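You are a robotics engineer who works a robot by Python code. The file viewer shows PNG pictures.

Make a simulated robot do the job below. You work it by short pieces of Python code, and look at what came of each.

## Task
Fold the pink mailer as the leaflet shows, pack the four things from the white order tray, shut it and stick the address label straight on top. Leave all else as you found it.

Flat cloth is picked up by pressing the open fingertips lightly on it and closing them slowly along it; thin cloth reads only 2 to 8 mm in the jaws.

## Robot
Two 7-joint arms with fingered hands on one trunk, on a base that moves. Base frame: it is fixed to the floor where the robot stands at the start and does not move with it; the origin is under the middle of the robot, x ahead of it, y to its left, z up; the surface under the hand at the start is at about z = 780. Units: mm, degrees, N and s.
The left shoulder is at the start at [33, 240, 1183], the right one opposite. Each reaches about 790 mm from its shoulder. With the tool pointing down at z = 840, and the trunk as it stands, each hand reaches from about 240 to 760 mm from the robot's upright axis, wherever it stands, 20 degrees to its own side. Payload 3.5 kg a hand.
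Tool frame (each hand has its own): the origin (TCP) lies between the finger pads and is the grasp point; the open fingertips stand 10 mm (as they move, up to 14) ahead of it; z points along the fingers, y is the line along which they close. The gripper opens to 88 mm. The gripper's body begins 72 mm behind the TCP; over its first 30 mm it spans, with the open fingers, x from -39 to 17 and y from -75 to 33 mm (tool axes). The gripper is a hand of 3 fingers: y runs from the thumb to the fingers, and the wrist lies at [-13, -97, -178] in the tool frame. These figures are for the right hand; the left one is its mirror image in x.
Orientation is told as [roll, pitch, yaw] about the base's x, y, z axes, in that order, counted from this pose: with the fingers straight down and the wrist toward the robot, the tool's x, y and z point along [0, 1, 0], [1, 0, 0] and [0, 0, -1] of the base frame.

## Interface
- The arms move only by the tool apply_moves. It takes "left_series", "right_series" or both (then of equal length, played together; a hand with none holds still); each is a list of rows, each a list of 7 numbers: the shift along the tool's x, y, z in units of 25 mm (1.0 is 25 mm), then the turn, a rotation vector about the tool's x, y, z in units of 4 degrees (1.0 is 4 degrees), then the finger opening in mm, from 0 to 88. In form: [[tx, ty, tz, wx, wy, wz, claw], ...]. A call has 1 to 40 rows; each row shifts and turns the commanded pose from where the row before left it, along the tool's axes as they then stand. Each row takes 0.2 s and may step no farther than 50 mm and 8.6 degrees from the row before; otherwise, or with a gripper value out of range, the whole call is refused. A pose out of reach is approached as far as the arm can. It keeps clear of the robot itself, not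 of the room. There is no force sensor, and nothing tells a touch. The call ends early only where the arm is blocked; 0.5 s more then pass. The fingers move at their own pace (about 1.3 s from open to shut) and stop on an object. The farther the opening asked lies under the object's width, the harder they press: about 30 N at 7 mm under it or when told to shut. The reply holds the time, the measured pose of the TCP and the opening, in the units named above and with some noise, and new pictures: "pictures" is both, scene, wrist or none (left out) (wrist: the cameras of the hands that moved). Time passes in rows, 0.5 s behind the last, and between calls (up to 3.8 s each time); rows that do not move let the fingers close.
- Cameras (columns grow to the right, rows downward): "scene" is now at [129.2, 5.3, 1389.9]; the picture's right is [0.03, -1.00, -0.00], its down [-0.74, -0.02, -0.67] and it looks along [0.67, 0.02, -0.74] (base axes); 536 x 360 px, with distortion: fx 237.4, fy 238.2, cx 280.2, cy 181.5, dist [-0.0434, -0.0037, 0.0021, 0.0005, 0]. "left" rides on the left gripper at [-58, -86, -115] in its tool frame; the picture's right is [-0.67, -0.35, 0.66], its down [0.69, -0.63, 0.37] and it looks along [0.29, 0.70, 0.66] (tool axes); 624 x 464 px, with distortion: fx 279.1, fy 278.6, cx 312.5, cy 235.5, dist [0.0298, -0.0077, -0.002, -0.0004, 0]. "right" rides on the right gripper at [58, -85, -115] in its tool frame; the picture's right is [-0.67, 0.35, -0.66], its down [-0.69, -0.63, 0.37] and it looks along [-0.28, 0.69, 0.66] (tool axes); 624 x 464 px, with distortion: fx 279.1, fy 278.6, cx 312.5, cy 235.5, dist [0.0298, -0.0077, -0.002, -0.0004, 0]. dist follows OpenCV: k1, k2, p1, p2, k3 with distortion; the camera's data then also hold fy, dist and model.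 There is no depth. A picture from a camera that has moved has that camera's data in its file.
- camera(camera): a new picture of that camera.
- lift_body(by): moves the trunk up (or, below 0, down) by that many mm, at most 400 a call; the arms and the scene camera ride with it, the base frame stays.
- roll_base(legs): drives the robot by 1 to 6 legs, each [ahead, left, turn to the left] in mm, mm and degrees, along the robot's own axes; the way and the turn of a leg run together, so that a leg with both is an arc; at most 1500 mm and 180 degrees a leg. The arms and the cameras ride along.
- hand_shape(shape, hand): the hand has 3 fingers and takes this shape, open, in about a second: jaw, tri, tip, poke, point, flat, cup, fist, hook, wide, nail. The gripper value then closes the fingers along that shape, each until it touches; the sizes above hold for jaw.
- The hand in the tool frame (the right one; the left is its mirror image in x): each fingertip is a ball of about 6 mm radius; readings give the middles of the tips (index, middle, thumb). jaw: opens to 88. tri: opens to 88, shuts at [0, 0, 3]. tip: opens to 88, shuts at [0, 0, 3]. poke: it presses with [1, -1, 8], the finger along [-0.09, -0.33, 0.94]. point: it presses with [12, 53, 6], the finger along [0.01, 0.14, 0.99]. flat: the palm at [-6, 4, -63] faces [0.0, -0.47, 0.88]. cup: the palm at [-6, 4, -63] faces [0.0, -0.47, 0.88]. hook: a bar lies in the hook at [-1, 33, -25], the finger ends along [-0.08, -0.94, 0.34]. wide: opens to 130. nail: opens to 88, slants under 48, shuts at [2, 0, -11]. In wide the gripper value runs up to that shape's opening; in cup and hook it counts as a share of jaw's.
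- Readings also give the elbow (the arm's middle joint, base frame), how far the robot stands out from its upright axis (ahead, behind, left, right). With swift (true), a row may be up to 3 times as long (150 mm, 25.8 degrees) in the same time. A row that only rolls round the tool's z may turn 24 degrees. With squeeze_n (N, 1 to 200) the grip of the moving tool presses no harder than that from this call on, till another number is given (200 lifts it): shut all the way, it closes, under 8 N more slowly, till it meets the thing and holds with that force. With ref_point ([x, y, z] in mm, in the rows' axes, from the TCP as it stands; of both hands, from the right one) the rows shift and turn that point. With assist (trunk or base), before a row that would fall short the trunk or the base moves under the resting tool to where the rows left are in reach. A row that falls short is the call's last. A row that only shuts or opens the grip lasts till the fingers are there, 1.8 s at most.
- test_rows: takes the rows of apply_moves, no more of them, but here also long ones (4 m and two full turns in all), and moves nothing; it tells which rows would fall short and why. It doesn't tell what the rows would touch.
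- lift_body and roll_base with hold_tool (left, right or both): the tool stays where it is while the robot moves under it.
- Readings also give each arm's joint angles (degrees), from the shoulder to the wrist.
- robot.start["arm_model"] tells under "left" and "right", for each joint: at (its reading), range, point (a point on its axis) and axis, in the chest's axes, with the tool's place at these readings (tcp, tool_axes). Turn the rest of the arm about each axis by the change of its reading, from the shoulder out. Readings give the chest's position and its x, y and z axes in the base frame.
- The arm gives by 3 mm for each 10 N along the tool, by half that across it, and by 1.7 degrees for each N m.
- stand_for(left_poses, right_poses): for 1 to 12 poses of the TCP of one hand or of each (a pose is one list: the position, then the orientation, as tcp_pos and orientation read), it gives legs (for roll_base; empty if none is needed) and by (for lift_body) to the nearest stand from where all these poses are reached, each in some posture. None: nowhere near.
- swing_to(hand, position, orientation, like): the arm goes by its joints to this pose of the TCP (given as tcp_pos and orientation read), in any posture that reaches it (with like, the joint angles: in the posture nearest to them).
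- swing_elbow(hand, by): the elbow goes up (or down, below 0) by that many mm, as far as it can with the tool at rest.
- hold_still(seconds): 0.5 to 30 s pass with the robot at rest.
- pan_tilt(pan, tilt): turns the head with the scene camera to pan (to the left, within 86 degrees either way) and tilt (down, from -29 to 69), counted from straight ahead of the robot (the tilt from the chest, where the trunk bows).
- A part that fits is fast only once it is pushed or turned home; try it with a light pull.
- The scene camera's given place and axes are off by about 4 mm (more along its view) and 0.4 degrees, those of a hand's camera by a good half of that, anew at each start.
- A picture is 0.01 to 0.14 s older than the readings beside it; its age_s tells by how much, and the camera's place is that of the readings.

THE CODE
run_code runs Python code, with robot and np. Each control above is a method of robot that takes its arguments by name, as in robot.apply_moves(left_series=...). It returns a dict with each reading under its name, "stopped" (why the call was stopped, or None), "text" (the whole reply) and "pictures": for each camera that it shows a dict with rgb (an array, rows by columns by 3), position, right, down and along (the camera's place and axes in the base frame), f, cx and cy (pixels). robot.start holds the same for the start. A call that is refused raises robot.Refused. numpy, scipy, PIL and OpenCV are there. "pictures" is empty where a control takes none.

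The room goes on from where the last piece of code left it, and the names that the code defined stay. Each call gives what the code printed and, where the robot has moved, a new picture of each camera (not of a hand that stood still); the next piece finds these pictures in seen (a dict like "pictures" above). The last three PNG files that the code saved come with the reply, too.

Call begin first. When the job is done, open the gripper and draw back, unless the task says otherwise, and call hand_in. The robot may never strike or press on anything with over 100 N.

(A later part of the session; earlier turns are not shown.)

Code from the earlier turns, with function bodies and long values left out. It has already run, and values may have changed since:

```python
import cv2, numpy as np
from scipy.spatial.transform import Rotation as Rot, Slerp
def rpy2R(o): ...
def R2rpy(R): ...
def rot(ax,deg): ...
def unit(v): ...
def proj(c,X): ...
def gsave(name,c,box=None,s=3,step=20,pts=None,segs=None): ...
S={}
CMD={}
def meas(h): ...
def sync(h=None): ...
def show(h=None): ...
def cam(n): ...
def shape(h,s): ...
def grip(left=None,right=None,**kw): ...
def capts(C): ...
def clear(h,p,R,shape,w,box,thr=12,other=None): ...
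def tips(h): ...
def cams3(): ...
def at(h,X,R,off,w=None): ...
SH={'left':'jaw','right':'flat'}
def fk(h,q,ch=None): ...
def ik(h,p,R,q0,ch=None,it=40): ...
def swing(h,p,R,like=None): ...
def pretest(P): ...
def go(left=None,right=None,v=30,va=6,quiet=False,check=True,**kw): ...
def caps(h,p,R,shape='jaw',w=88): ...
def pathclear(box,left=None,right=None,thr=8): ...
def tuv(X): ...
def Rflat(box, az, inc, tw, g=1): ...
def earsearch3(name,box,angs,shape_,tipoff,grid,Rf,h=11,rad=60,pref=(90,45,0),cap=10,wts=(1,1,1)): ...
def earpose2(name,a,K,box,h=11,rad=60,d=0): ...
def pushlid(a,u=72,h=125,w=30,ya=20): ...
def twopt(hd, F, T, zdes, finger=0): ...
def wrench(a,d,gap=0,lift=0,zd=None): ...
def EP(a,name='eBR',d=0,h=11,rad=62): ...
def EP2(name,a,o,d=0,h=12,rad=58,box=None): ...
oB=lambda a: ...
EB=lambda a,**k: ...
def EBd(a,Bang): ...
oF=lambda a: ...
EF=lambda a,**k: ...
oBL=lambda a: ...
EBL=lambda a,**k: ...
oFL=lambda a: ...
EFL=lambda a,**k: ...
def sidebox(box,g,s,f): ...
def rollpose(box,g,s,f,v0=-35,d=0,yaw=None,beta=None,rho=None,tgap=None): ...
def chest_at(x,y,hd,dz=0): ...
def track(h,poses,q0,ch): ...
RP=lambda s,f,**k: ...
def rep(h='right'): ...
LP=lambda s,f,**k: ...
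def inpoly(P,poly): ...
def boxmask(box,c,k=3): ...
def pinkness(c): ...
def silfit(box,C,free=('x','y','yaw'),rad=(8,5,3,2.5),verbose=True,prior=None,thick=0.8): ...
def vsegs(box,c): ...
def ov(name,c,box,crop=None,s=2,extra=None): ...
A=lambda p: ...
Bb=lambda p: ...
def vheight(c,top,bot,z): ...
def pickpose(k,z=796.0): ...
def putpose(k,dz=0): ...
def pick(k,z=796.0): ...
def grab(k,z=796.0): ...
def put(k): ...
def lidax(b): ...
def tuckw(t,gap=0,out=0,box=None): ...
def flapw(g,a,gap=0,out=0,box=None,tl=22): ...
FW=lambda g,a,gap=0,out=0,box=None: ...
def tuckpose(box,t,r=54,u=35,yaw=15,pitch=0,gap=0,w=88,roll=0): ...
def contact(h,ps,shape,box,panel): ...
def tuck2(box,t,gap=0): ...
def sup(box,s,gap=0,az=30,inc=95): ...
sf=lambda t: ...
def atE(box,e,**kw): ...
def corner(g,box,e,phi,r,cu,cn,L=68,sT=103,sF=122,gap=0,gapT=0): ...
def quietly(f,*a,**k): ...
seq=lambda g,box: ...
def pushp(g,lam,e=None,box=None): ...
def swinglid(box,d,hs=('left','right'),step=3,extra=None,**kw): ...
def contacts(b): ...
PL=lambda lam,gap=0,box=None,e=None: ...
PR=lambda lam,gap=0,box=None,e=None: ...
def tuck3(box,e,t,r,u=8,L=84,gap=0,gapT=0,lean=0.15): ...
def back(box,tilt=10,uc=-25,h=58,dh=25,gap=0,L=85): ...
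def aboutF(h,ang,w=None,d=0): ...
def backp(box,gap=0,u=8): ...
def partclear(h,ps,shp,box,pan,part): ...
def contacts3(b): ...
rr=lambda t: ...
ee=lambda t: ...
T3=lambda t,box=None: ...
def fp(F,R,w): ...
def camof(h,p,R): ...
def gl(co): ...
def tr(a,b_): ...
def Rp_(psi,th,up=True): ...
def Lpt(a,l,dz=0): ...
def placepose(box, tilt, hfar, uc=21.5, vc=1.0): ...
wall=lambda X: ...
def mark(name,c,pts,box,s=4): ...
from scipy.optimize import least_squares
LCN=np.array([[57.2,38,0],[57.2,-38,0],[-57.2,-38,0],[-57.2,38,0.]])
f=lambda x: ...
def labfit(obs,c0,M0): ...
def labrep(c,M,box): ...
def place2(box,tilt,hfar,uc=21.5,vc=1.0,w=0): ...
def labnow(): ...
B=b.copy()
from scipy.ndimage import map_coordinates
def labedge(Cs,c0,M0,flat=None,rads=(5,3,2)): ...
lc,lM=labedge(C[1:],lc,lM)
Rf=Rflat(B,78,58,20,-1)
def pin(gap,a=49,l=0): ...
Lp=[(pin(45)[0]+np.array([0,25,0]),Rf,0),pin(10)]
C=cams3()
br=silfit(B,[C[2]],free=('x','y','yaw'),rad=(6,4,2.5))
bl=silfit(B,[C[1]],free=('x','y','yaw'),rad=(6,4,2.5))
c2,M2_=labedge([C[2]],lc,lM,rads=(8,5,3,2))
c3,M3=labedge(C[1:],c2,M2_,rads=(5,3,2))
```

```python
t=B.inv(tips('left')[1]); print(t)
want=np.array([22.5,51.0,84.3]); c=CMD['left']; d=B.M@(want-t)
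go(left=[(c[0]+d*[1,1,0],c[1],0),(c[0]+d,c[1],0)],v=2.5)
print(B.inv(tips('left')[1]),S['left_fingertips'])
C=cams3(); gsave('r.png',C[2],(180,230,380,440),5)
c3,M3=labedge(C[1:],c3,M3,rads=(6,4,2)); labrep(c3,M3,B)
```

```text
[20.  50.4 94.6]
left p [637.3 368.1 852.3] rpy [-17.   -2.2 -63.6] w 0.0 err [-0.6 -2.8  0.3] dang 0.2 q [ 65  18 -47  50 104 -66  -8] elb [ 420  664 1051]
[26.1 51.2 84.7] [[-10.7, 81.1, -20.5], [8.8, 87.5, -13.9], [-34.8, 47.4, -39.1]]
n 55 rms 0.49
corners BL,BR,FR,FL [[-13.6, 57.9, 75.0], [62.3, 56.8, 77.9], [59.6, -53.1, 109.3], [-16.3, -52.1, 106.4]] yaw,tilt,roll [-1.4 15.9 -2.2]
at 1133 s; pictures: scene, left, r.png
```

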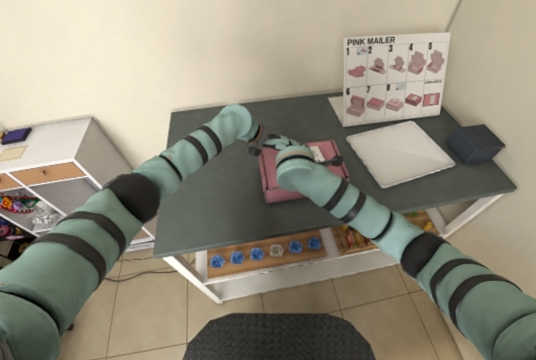

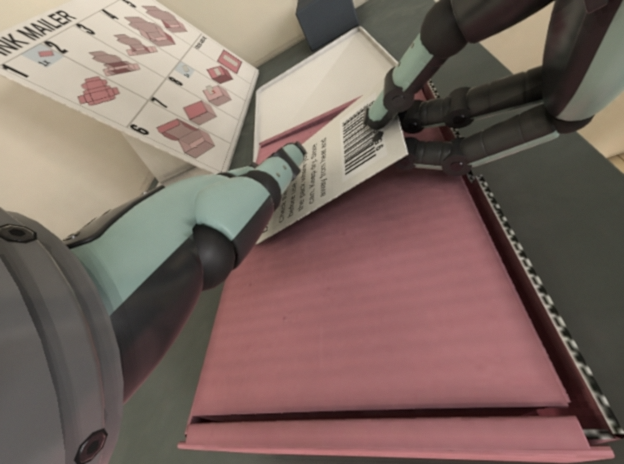

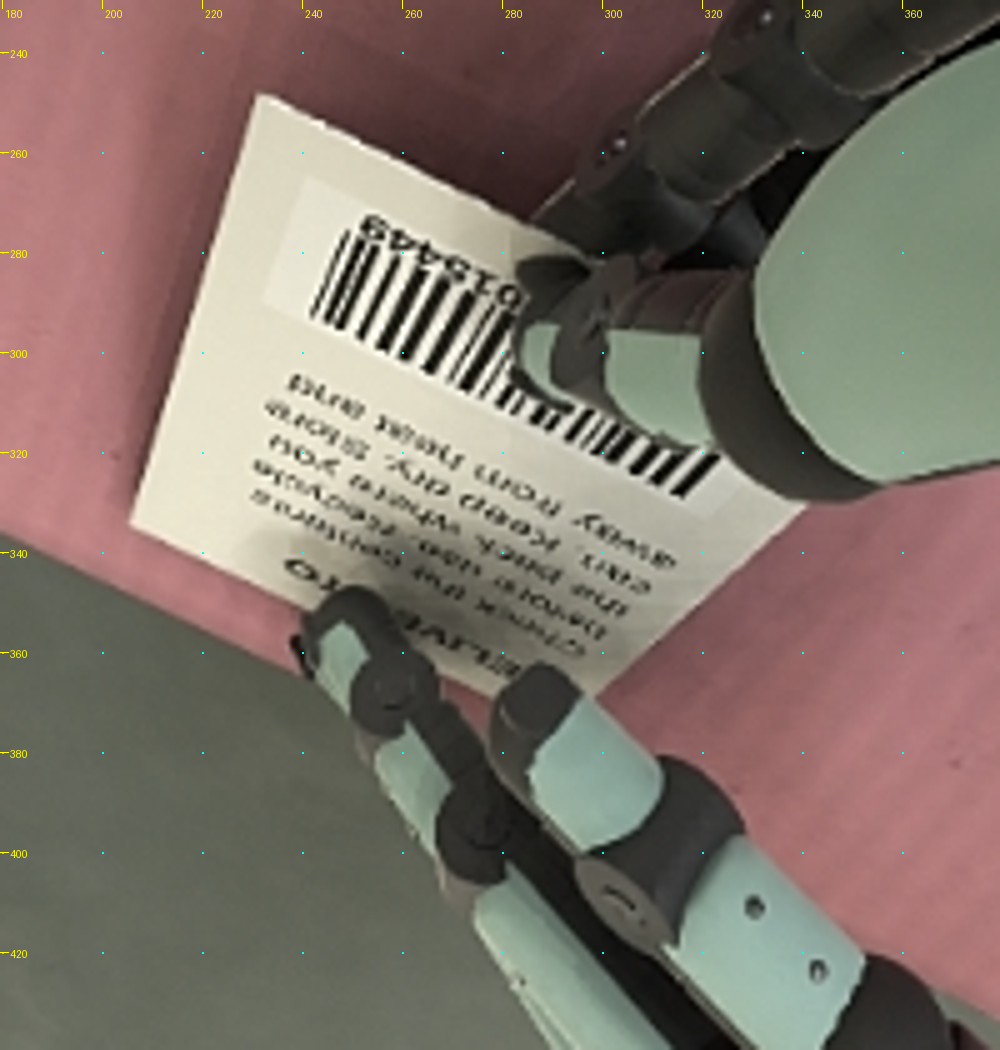

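```python
c=CMD['left']; go(left=[(c[0]+np.array([0,0,-1.7]),c[1],0)],v=1,quiet=True)
print(B.inv(tips('left')[1]),S['left_fingertips'])
c=CMD['right']; go(right=[(c[0]+np.array([0,0,2.5]),c[1],9)],quiet=True)
print(S['right_width'],[np.round(B.inv(t),1) for t in tips('right')]); print(B.inv(tips('left')[1]),S['left_fingertips'])
C=cams3(); gsave('r.png',C[2],(180,220,380,430),5)
c3,M3=labedge(C[1:],c3,M3,rads=(8,5,3,2)); labrep(c3,M3,B)
```

```text
[24.6 51.2 82.2] [[-9.9, 80.0, -21.0], [8.8, 87.5, -13.9], [-34.8, 47.4, -39.1]]
2.7 [array([ 24.2, -47.9, 101.1]), array([  9. , -42.8,  98.4]), array([ 19. , -41. , 114.8])]
[26.9 53.2 84.6] [[-9.9, 80.0, -21.0], [9.1, 90.3, -17.2], [-34.8, 47.4, -39.1]]
n 48 rms 0.82
corners BL,BR,FR,FL [[-10.9, 57.8, 74.7], [65.0, 55.2, 75.8], [60.9, -54.3, 108.5], [-15.1, -51.8, 107.4]] yaw,tilt,roll [-2.2 16.6 -0.9]
at 1135 s; pictures: scene, right, left, r.png
```

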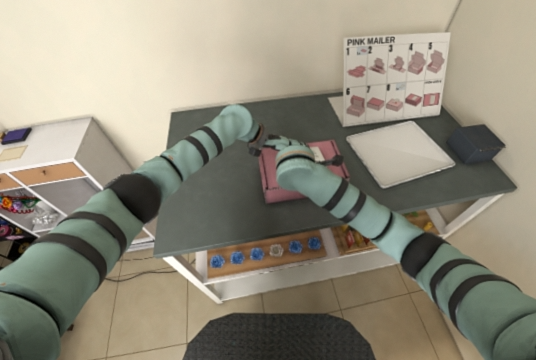

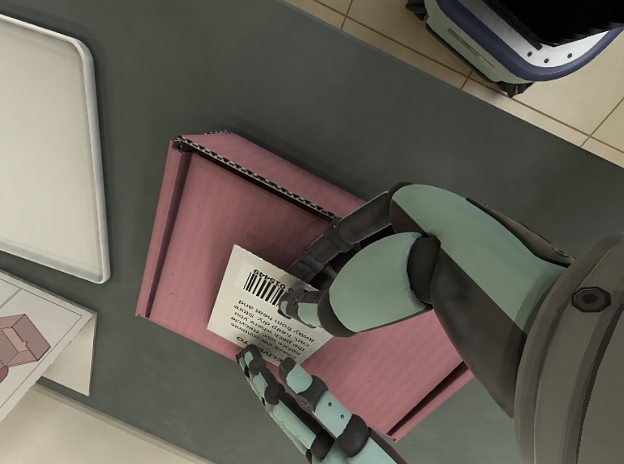

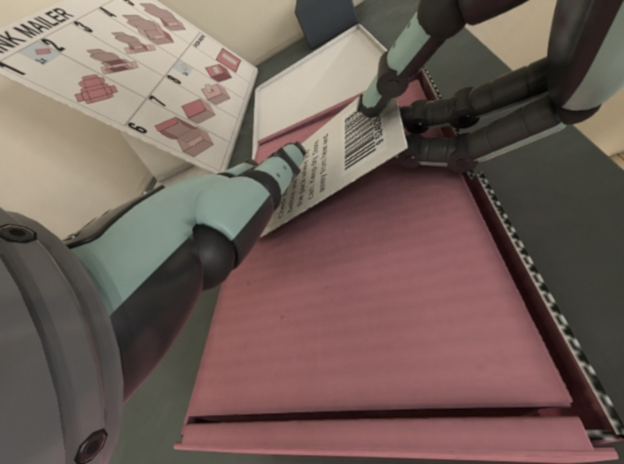

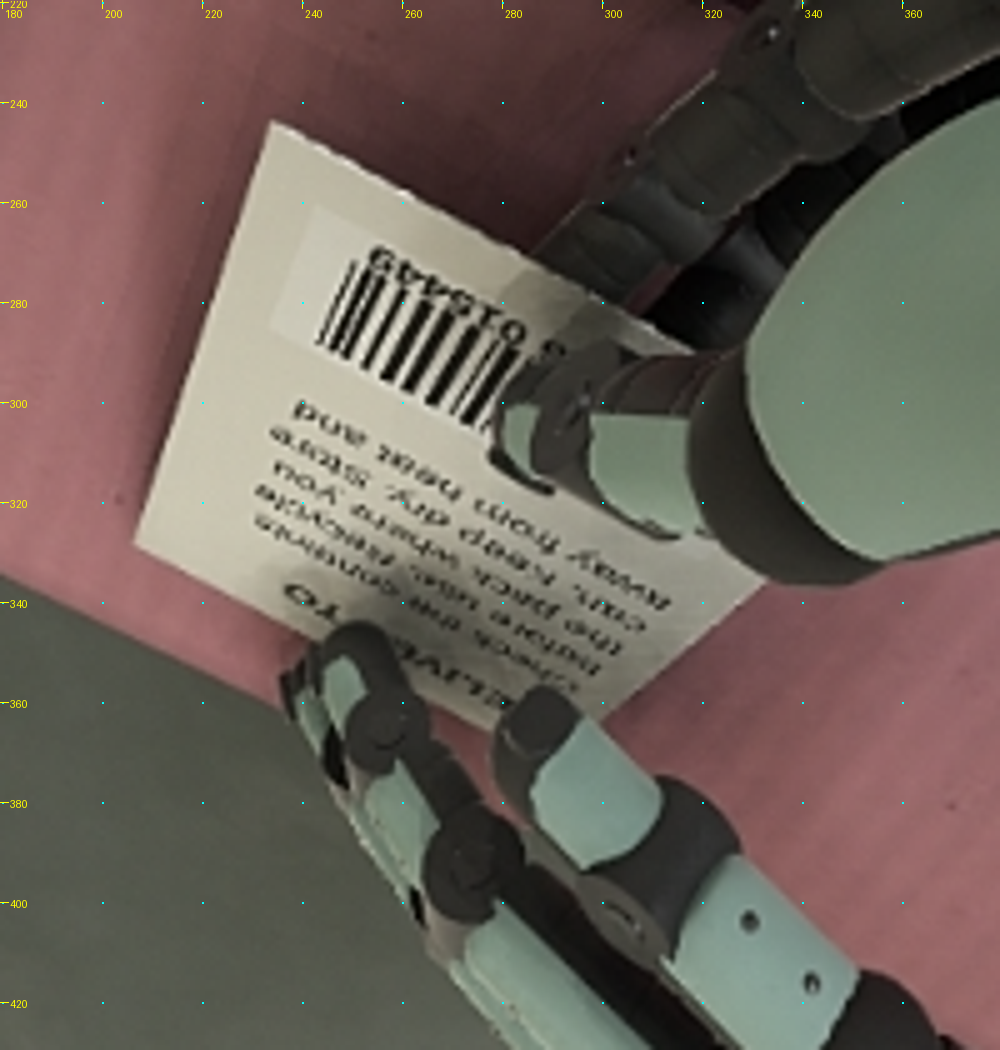

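```python
c=CMD['right']; go(right=[(c[0]+np.array([0,0,-1.5]),c[1],0)],quiet=True)
c=CMD['right']; l=CMD['left']; Qc=rot([0,0,1],2.3)
go(right=[(c[0],Qc@c[1],0)],left=[(l[0]+B.M@np.array([-4,0,0.3]),l[1],0)],v=1.5,va=1,quiet=True)
print(S['right_width'],[np.round(B.inv(t),1) for t in tips('right')]); print(B.inv(tips('left')[1]),S['left_fingertips'])
C=cams3(); gsave('r.png',C[2],(180,220,380,430),5)
br=silfit(B,[C[2]],free=('x','y','yaw'),rad=(6,4,2.5))
c2,M2_=labedge([C[2]],c3,M3,rads=(8,5,3,2)); labrep(c2,M2_,br)
c3,M3=labedge(C[1:],c2,M2_,rads=(5,3,2)); labrep(c3,M3,B)
```

```text
0.1 [array([ 21.7, -47.4, 102.8]), array([  9. , -43.2, 101.1]), array([ 17.9, -44.1, 110.3])]
[22.7 54.7 86.3] [[-9.9, 80.0, -21.0], [9.1, 90.3, -17.2], [-34.8, 47.4, -39.1]]
sil {'x': 634.6, 'y': 317.5, 'yaw': 2.9} n 176 inl 131
n 36 rms 0.08
corners BL,BR,FR,FL [[-14.7, 56.6, 80.2], [61.2, 53.8, 79.2], [57.6, -56.3, 109.9], [-18.4, -53.5, 110.8]] yaw,tilt,roll [-1.9 15.6  0.8]
n 54 rms 0.99
corners BL,BR,FR,FL [[-12.8, 59.3, 77.5], [63.2, 56.9, 76.8], [60.0, -53.6, 106.0], [-16.0, -51.3, 106.7]] yaw,tilt,roll [-1.6 14.8  0.5]
at 1137 s; pictures: scene, right, left, r.png
```

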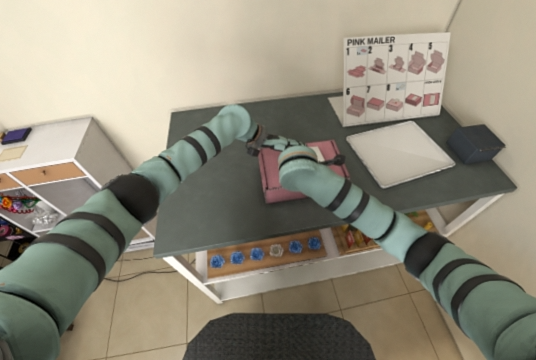

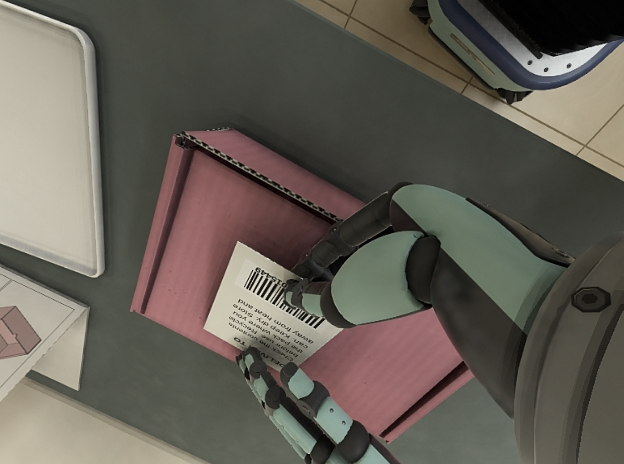

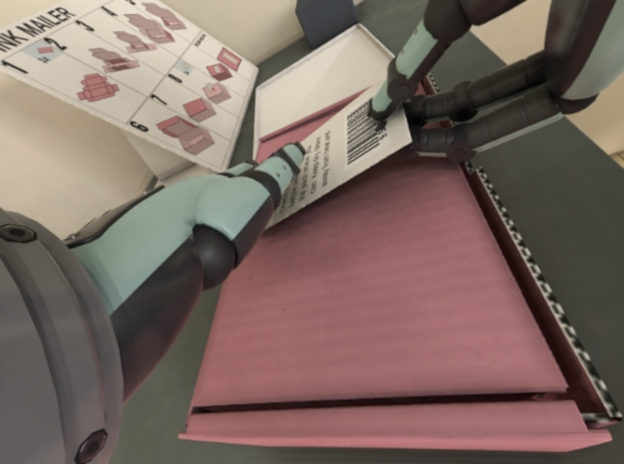

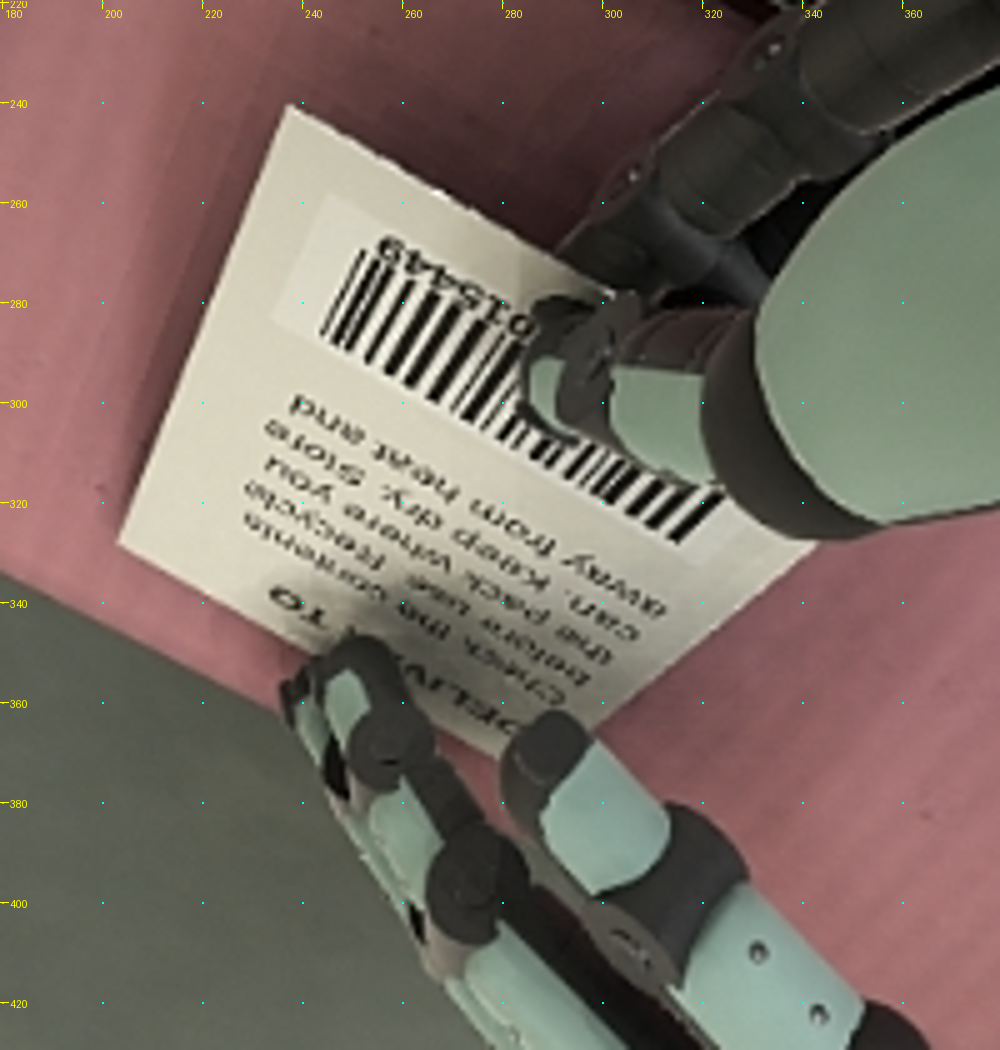

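```python
c=CMD['right']; l=CMD['left']
go(left=[(l[0]+B.M@np.array([0,-2.5,-1.2]),l[1],0)],v=1.5,quiet=True)
go(right=[(c[0]+B.M@np.array([3.0,0,0]),rot([0,0,1],1.7)@c[1],0)],v=1.5,va=1,quiet=True)
print(S['right_width'],[np.round(B.inv(t),1) for t in tips('right')]); print(B.inv(tips('left')[1]),S['left_fingertips'])
C=cams3(); gsave('r.png',C[2],(180,220,380,430),5)
br=silfit(B,[C[2]],free=('x','y','yaw'),rad=(6,4,2.5))
c2,M2_=labedge([C[2]],c3,M3,rads=(8,5,3,2)); labrep(c2,M2_,br)
c3,M3=labedge(C[1:],c2,M2_,rads=(5,3,2)); labrep(c3,M3,B)
```

```text
0.1 [array([ 26.5, -47.9, 103. ]), array([ 12.6, -43.2, 101.4]), array([ 21.4, -43.9, 110.6])]
[23.7 51.5 84.1] [[-9.9, 80.0, -21.0], [9.1, 90.3, -17.2], [-34.8, 47.4, -39.1]]
sil {'x': 634.4, 'y': 318.8, 'yaw': 2.6} n 212 inl 201
n 35 rms 0.06
corners BL,BR,FR,FL [[-14.3, 55.6, 77.4], [61.7, 55.7, 76.7], [62.2, -54.2, 108.4], [-13.8, -54.3, 109.1]] yaw,tilt,roll [ 0.3 16.1  0.5]
n 50 rms 0.22
corners BL,BR,FR,FL [[-13.7, 55.7, 76.9], [62.3, 55.7, 76.4], [62.5, -54.3, 107.8], [-13.5, -54.3, 108.4]] yaw,tilt,roll [ 0.1 16.   0.4]
at 1139 s; pictures: scene, right, r.png
```

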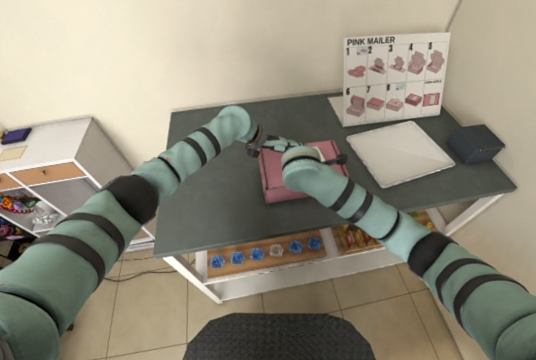

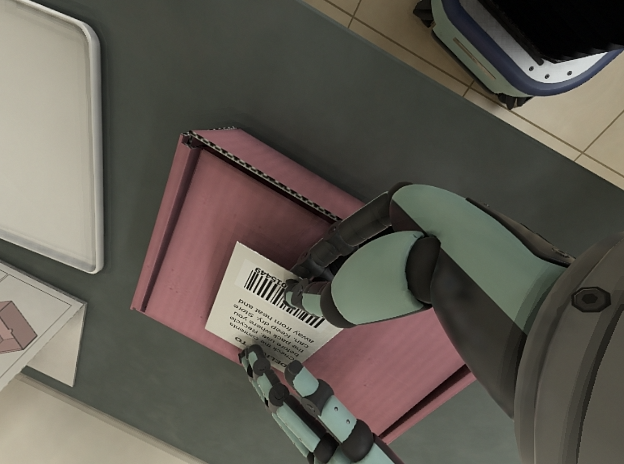

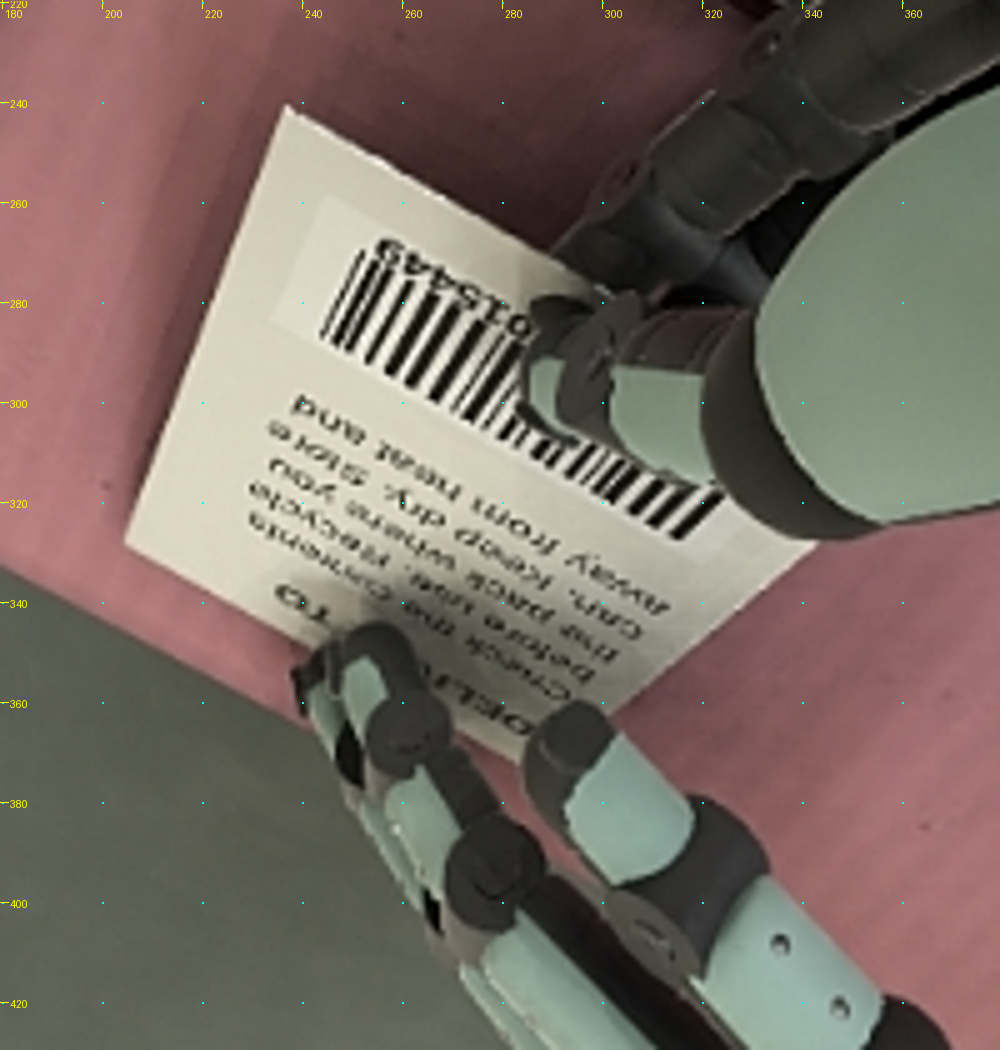

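```python
c=CMD['right']
go(right=[(c[0]+np.array([0,0,1.5]),c[1],12)],quiet=True)
grip(right=12)
print(S['right_width'],[np.round(B.inv(t),1) for t in tips('right')])
c=CMD['right']
go(right=[(c[0]+B.M@np.array([0,-26,1]),c[1],12)],v=3,quiet=True)
print(B.inv(tips('left')[1]),S['left_fingertips'],[np.round(B.inv(t),1) for t in tips('right')])
C=cams3(); gsave('r.png',C[2],(160,200,380,420),5); gsave('l.png',C[1],(240,80,460,260),5)
```

```text
11.0 [array([ 25. , -49.2,  96.8]), array([ 11.7, -44.7,  95.4]), array([ 21. , -39.1, 120.3])]
[23.6 51.5 84.2] [[-9.9, 80.0, -21.0], [9.1, 90.3, -17.2], [-34.8, 47.4, -39.1]] [array([ 24.7, -75.2,  97.7]), array([ 11.4, -70.7,  96.3]), array([ 20.7, -65.1, 121.2])]
at 1143 s; pictures: scene, right, r.png, l.png
```

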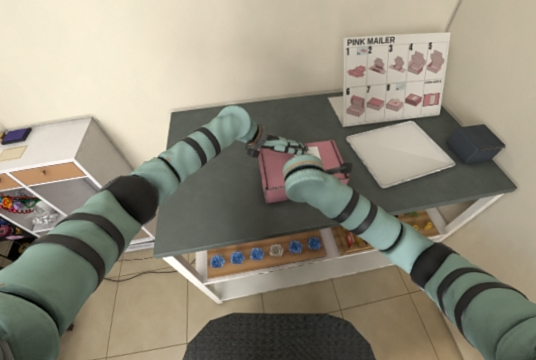

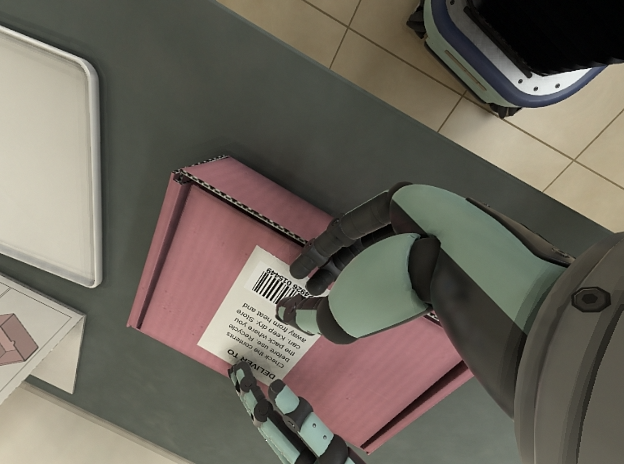

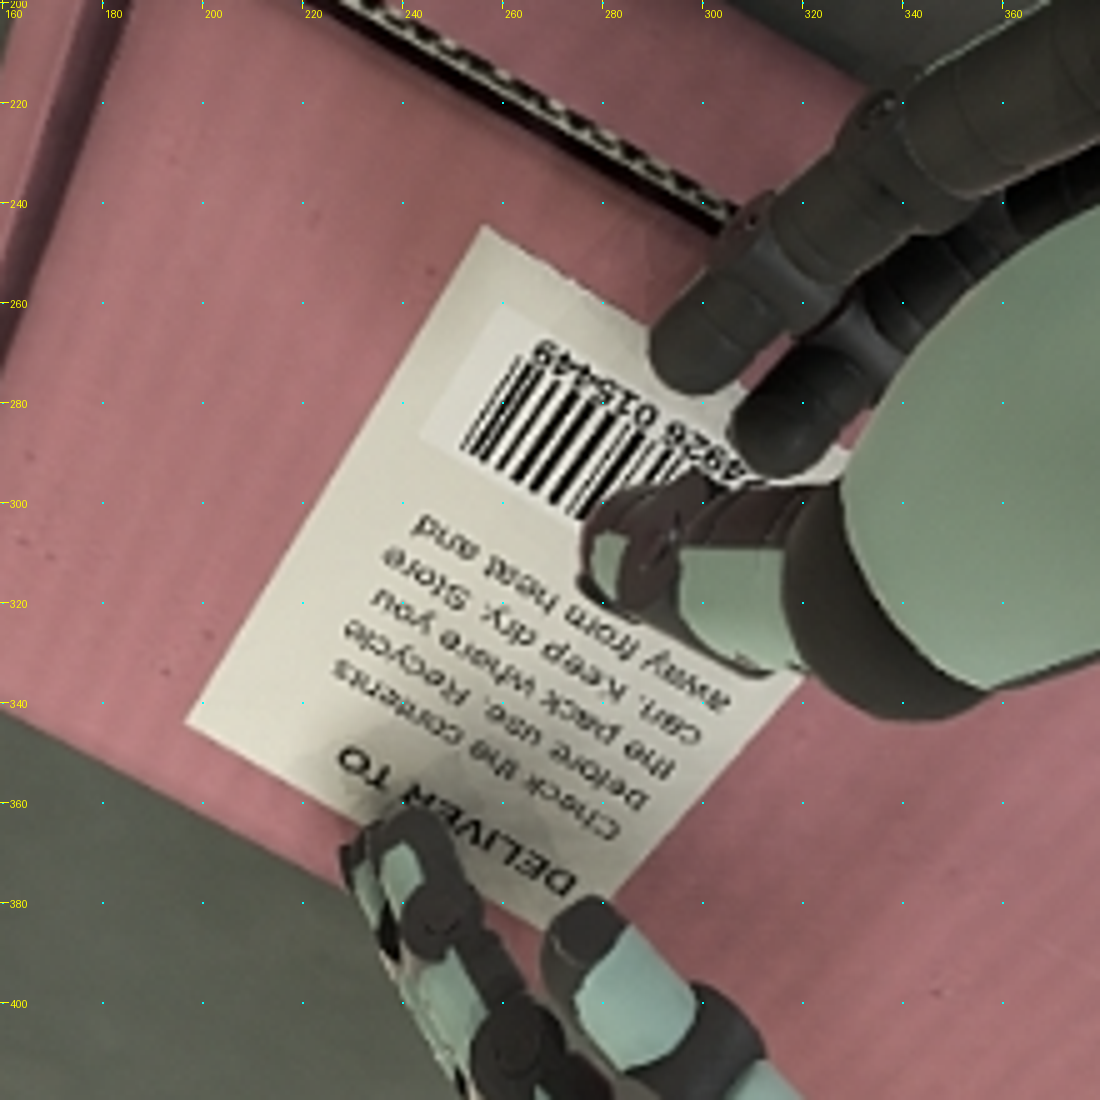

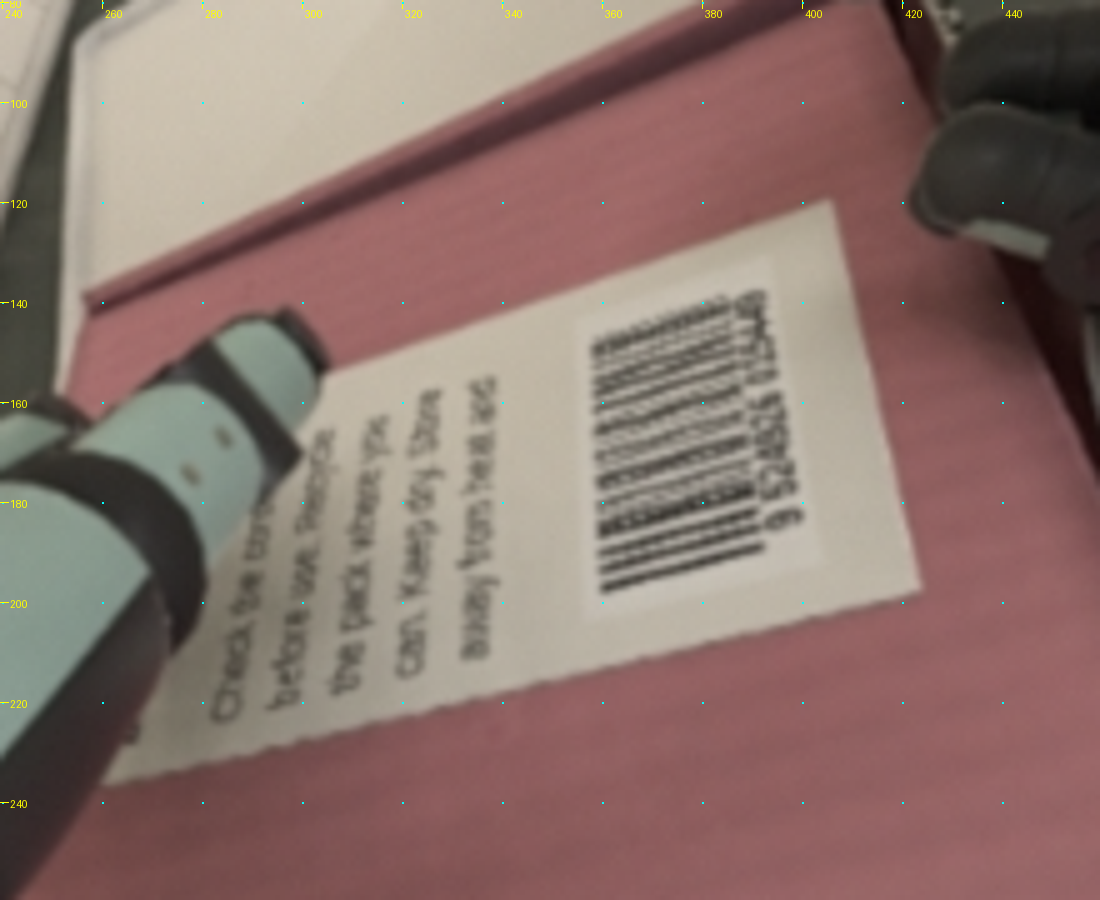

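```python
c=CMD['right']; l=CMD['left']
go(left=[(l[0]+np.array([0,0,15]),l[1],0)],v=3,quiet=True)
l=CMD['left']
go(left=[(l[0]+B.M@np.array([-25,10,30]),l[1],0)],right=[(c[0]+B.M@np.array([10,-15,55]),c[1],30)],v=10)
C=cams3()
c0_=B.P(24,-1.5,77); M0_=rot([0,0,1],B.yaw)
for k in (1,2):
    bb=silfit(B,[C[k]],free=('x','y','yaw'),rad=(6,4,2.5)); labrep(*labedge([C[k]],c0_,M0_,rads=(8,5,3,2)),bb)
lc,lM=labedge(C[1:],c0_,M0_,rads=(8,5,3,2)); labrep(lc,lM,B)
```

```text
left p [645.1 400.7 894.2] rpy [-16.9  -2.2 -63.7] w 80.7 err [ 1.1  0.5 -0.2] dang 0.1 q [ 65  25 -45  58 106 -72  -3] elb [ 428  696 1066]
right p [549.2 283.8 946.7] rpy [ 15.5  70.6 178.2] w 29.1 err [ 0.7 -1.7 -0.7] dang 0.4 q [  39   13  -35  113   61 -149  -68] elb [267 159 947]
sil {'x': 634.5, 'y': 319.6, 'yaw': 2.7} n 253 inl 216
n 64 rms 0.08
corners BL,BR,FR,FL [[-12.7, 60.1, 75.7], [63.2, 56.3, 75.8], [57.5, -57.9, 72.3], [-18.4, -54.1, 72.1]] yaw,tilt,roll [-2.8 -1.8 -0.1]
sil {'x': 633.1, 'y': 317.6, 'yaw': 2.8} n 257 inl 243
n 36 rms 0.07
corners BL,BR,FR,FL [[-12.7, 84.6, 54.0], [63.3, 82.9, 51.8], [59.1, -4.2, -22.3], [-16.8, -2.4, -20.1]] yaw,tilt,roll [ -2.8 -40.4   2.2]
n 101 rms 0.34
corners BL,BR,FR,FL [[-12.4, 59.8, 74.9], [63.5, 56.0, 75.3], [57.8, -58.2, 71.7], [-18.1, -54.4, 71.3]] yaw,tilt,roll [-2.9 -1.8 -0.3]
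at 1146 s; pictures: scene, right, left
```

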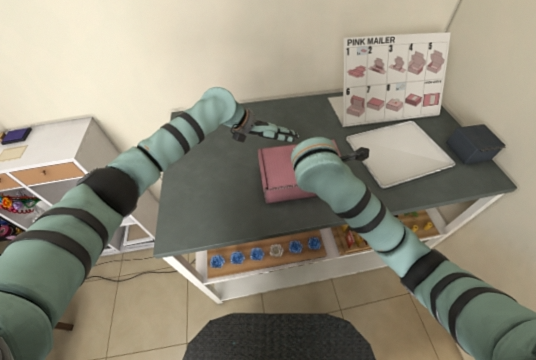

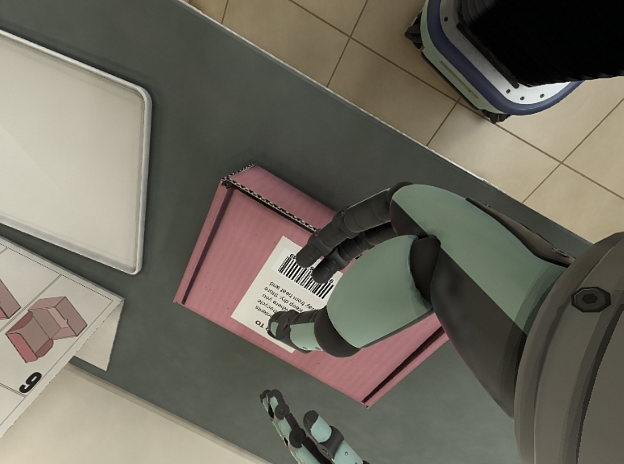

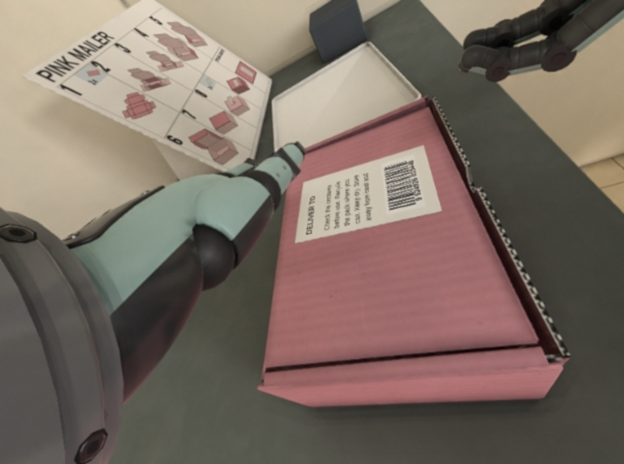

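```python
sync('right'); CMD['right'][2]=30; c=CMD['right']
go(right=[(c[0]+np.array([0,-60,25]),c[1],30),(np.array([600,70,1010.]),Rp_(-18,10),30)],v=20,va=4)
pn=np.array([560,110,1020.]); Rn=rpy2R([0,-15,10])
q0=np.array(S['right_joint angles']); q1,e=ik('right',pn,Rn,np.array([35,40,-25,115,70,-95,70.])); print(np.round(q1),e)
for t in np.linspace(0,1,6):
    f=fk('right',q0+(q1-q0)*t); X,r,N=capts(caps('right',f[0],f[1],'jaw',30))
    print('%.1f'%t,np.round(f[0]),'zmin %.0f'%(X[:,2]-r).min(),'xmax %.0f'%(X[:,0]+r).max(),'ymax %.0f'%(X[:,1]+r).max())
```

```text
right p [ 598.2   72.5 1011.3] rpy [  0.2  79.8 162. ] w 29.1 err [-1.8  2.5  1.3] dang 0.3 q [  35   41  -12  113   60 -113 -102] elb [229  20 997]
[ 31.  55.  -8. 115.  74. -83.  43.] 0.006035346450796483
0.0 [ 597.   72. 1013.] zmin 976 xmax 609 ymax 181
0.2 [ 587.   62. 1010.] zmin 976 xmax 603 ymax 167
0.4 [ 576.   62. 1004.] zmin 981 xmax 598 ymax 154
0.6 [ 567.   72. 1001.] zmin 984 xmax 594 ymax 145
0.8 [ 561.   90. 1005.] zmin 994 xmax 594 ymax 145
1.0 [ 560.  110. 1020.] zmin 1006 xmax 595 ymax 170
at 1149 s; pictures: scene, right
```

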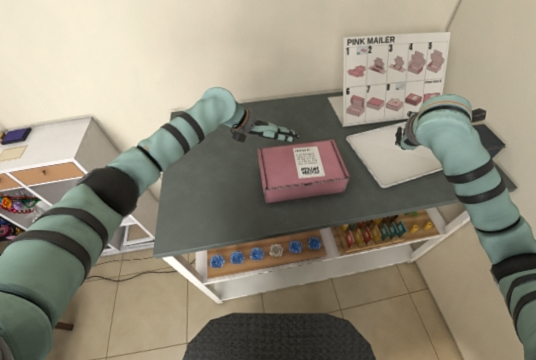

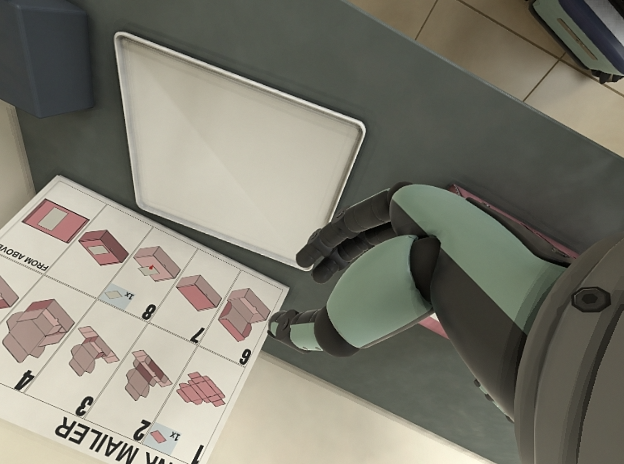

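```python
swing('right',pn,Rn,like=q1); sync('right'); CMD['right'][2]=30
lidh=lambda v:73.6+0.028*v
def press2(box,u,gap,w=80,vc=0,roll=8):
    L=w+11.6; F=box.P(u,vc+L/2,lidh(vc+L/2)+6.2+gap); T=box.P(u,vc-L/2,lidh(vc-L/2)+6.2+gap)
    p,R,_=twopt('right',F,T,box.M@np.array([-np.tan(np.radians(roll)),0,-1]),2); return (p,R,w)
ps=press2(B,92,12); print(np.round(R2rpy(ps[1])))
Rp=[(ps[0]+np.array([0,-30,60]),ps[1],80),ps]
pathclear(B,right=Rp,thr=20)
go(right=Rp,v=20,va=5)
rep('right')
c=cam('right'); bb=silfit(B,[c],free=('x','y','yaw','lid'),rad=(6,4,2.5)); labrep(*labedge([c],lc,lM,rads=(8,5,3,2)),bb)
```

```text
right p [ 560.3  109.2 1019.3] rpy [  0.1 -15.    9.9] w 29.0 err [0. 0. 0.] dang 0.0 q [ 31  57  -9 115  74 -80  44] elb [ 189  -40 1049]
[ 8. -2.  4.]
clear: {('right', 'lid'): (('thumb', 9.4), '19/19'), ('right', 'TR'): (('mid', 16.0), '19/19'), ('right', 'IR'): (('mid', 16.0), '19/19'), ('right', 'dR'): (('mid', 12.9), '19/19')}
right p [638.2 229.7 875.4] rpy [ 7.8 -1.9  3.9] w 80.4 err [-1.2  1.5  0.3] dang 0.2 q [ 44  33 -30  87  58 -77  51] elb [ 280   66 1003]
[array([83.4, 45.1, 92.7]), array([97.9, 45. , 90.7]), array([ 90.6, -46.3,  90.7])] 80.4 err [-1.5 -1.2  0.3]
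sil {'x': 632.1, 'y': 319.1, 'yaw': 2.9, 'lid': 91.0} n 106 inl 102
n 64 rms 0.11
corners BL,BR,FR,FL [[-13.2, 62.0, 74.7], [62.7, 57.9, 74.5], [56.6, -56.3, 71.0], [-19.3, -52.2, 71.3]] yaw,tilt,roll [-3.1 -1.7  0.2]
at 1155 s; pictures: scene, right
```

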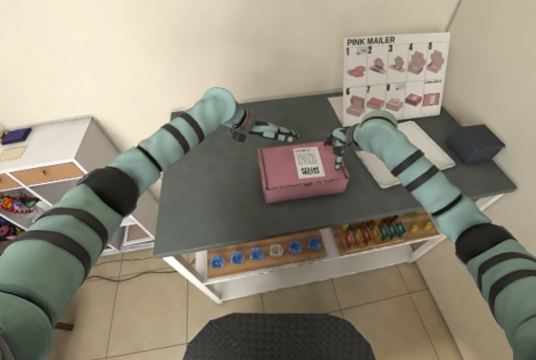

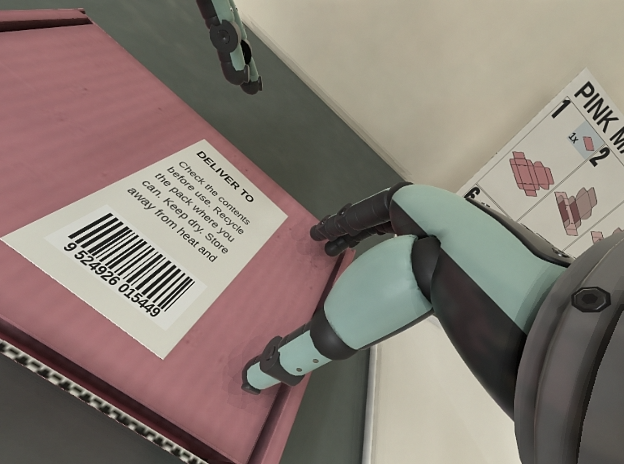

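```python
lidh=lambda v:73.0+0.03*v
sync('right'); CMD['right'][2]=80
go(right=[press2(B,92,-2)],v=3); rep('right')
sync('left'); CMD['left'][2]=0
Rg=Rflat(B,80,52,-25,-1)
tI=np.array([-9.9,80.0,-21.0])
def nud(u,v,gap): return (B.P(u,v,lidh(v)+6.2+gap)-Rg@tI,Rg,0)
ps=nud(-28,-44,0); pr=meas('right')
print(np.round(R2rpy(Rg)),clear('left',ps[0],Rg,'flat',0,B.copy(lid=92.3),thr=15,other=('right',pr[0],pr[1],'jaw',80)),np.round(B.inv(ps[0]+Rg@np.array([9.1,89,-16]))))
q,e=ik('left',ps[0],Rg,np.array(S['left_joint angles'])); print(np.round(q),e)
Lp=[nud(-40,-30,45),nud(-29,-44,7)]
pathclear(B,left=Lp,thr=10)
go(left=Lp,v=12,va=4); rep('left')
```

```text
right p [639.1 227.5 866.2] rpy [ 7.6 -2.6  3.8] w 79.5 err [-0.3 -0.7  5.7] dang 0.8 q [ 44  32 -30  85  56 -75  50] elb [278  66 996]
[array([85.8, 45.9, 84.1]), array([100.5,  44.7,  82.6]), array([ 92.3, -47.3,  80.4])] 79.5 err [ 0.7 -0.4  5.7]
[ 20.   4. -92.] {'F': ('thumb', 8.2), 'lid': ('index', -0.3), 'tuck': ('thumb', 11.6)} [-17. -25.  79.]
[ 56.  32. -53.  84.  79. -64. -22.] 0.002713446620437531
clear: {('left', 'lid'): (('index', 4.0), '16/16')}
left p [609.1 427.3 855.6] rpy [ 19.6   4.2 -91.8] w 80.7 err [ 0.9  0.6 -0.8] dang 0.3 q [ 57  33 -53  85  80 -64 -21] elb [ 404  751 1040]
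[array([-29.6, -43.2,  84.5]), array([-17.7, -24.9,  86.5]), array([-63.7, -70.2,  95.5])] 80.7 err [-0.5  1.  -0.8]
at 1161 s; pictures: scene, right, left
```

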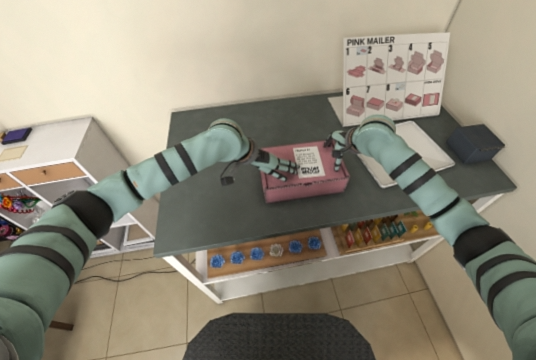

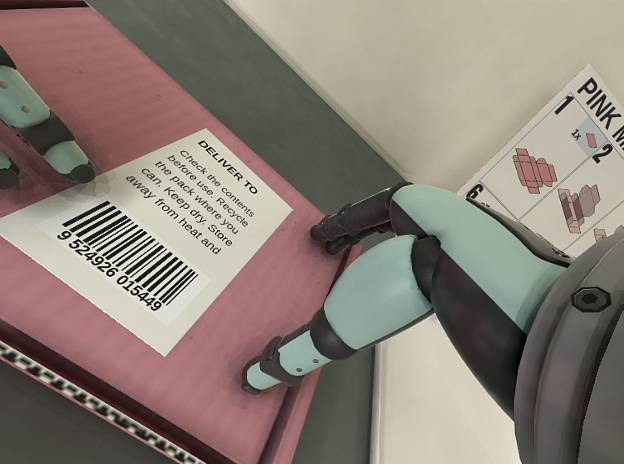

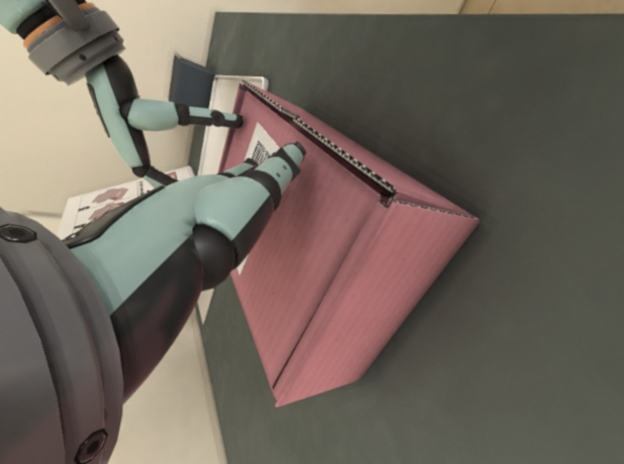

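```python
lidh=lambda v:75.4+0.024*v
c=CMD['right']; go(right=[(c[0]+np.array([0,0,2.8]),c[1],80)],v=3,quiet=True); rep('right')
sync('left'); CMD['left'][2]=0
Rg=Rflat(B,80,56,10,-1); tI=np.array([8.8,87.5,-13.9])
ps=nud(-28,-44,0); pr=meas('right')
print(np.round(R2rpy(Rg)),clear('left',ps[0],Rg,'flat',0,B,thr=15,other=('right',pr[0],pr[1],'jaw',80)),np.round(B.inv(ps[0]+Rg@np.array([-9.9,80.0,-21.0]))))
l=CMD['left']; Lp=[(l[0]+np.array([0,0,12]),l[1],0),nud(-30,-44,16),nud(-28,-44,6)]
pathclear(B,left=Lp,thr=10)
go(left=Lp,v=8,va=4); rep('left'); print(S['left_fingertips'])
```

```text
[array([84. , 47.1, 84.1]), array([98.7, 46.2, 82.5]), array([ 90.5, -46.1,  80.6])] 80.2 err [-1.   0.8  3. ]
[ -8.  -2. -71.] {'F': ('index', 13.4), 'lid': ('mid', 2.0), 'tuck': ('index', 11.4)} [-31. -63.  90.]
clear: {('left', 'lid'): (('mid', 8.0), '11/11')}
left p [550.5 422.7 853.5] rpy [ -8.   -1.5 -71.5] w 80.7 err [-1.1 -1.7  0.1] dang 0.3 q [ 53  35 -51  89  91 -66   6] elb [ 392  772 1029]
[array([-29. , -64.3,  96.1]), array([-23.9, -43.9,  89.9]), array([-54.8, -94.6, 116.6])] 80.7 err [ 1.6 -1.2  0.1]
[[-9.9, 80.0, -21.0], [9.1, 90.3, -17.2], [-34.8, 47.4, -39.1]]
at 1164 s; pictures: scene, left
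```

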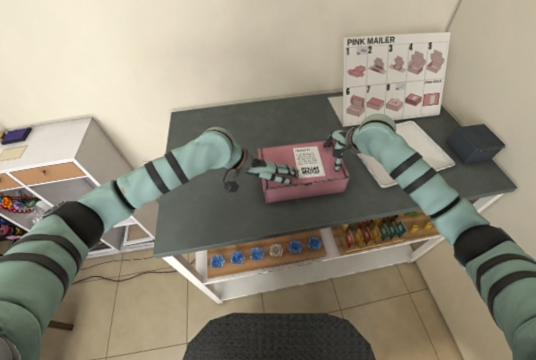

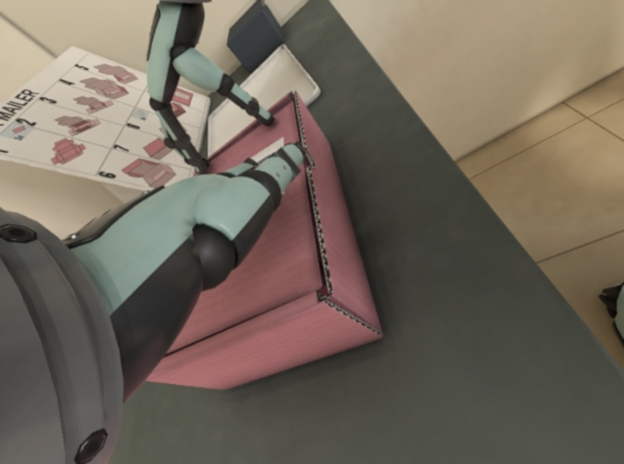

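```python
t=B.inv(tips('left')[1]); l=CMD['left']; d=B.M@(np.array([-27.5,-44,79.2])-t)
go(left=[(l[0]+d*[1,1,0],l[1],0),(l[0]+d,l[1],0)],v=2.5,quiet=True); rep('left'); print(S['left_fingertips'])
c=cam('right'); lc,lM=labedge([c],lc,lM,rads=(8,5,3,2)); labrep(lc,lM,B); gsave('r.png',c,(0,110,200,310),5)
```

```text
[array([-33.4, -63.3,  86.4]), array([-28.3, -42.9,  80.3]), array([-59.3, -93.7, 106.9])] 80.7 err [ 0.8 -0.   1.3]
[[-9.9, 80.0, -21.0], [9.1, 90.3, -17.2], [-34.8, 47.4, -39.1]]
n 64 rms 0.11
corners BL,BR,FR,FL [[-13.4, 58.2, 75.4], [62.5, 54.4, 75.2], [56.8, -59.8, 71.9], [-19.1, -56.0, 72.1]] yaw,tilt,roll [-2.9 -1.6  0.2]
at 1167 s; pictures: scene, left, r.png
```

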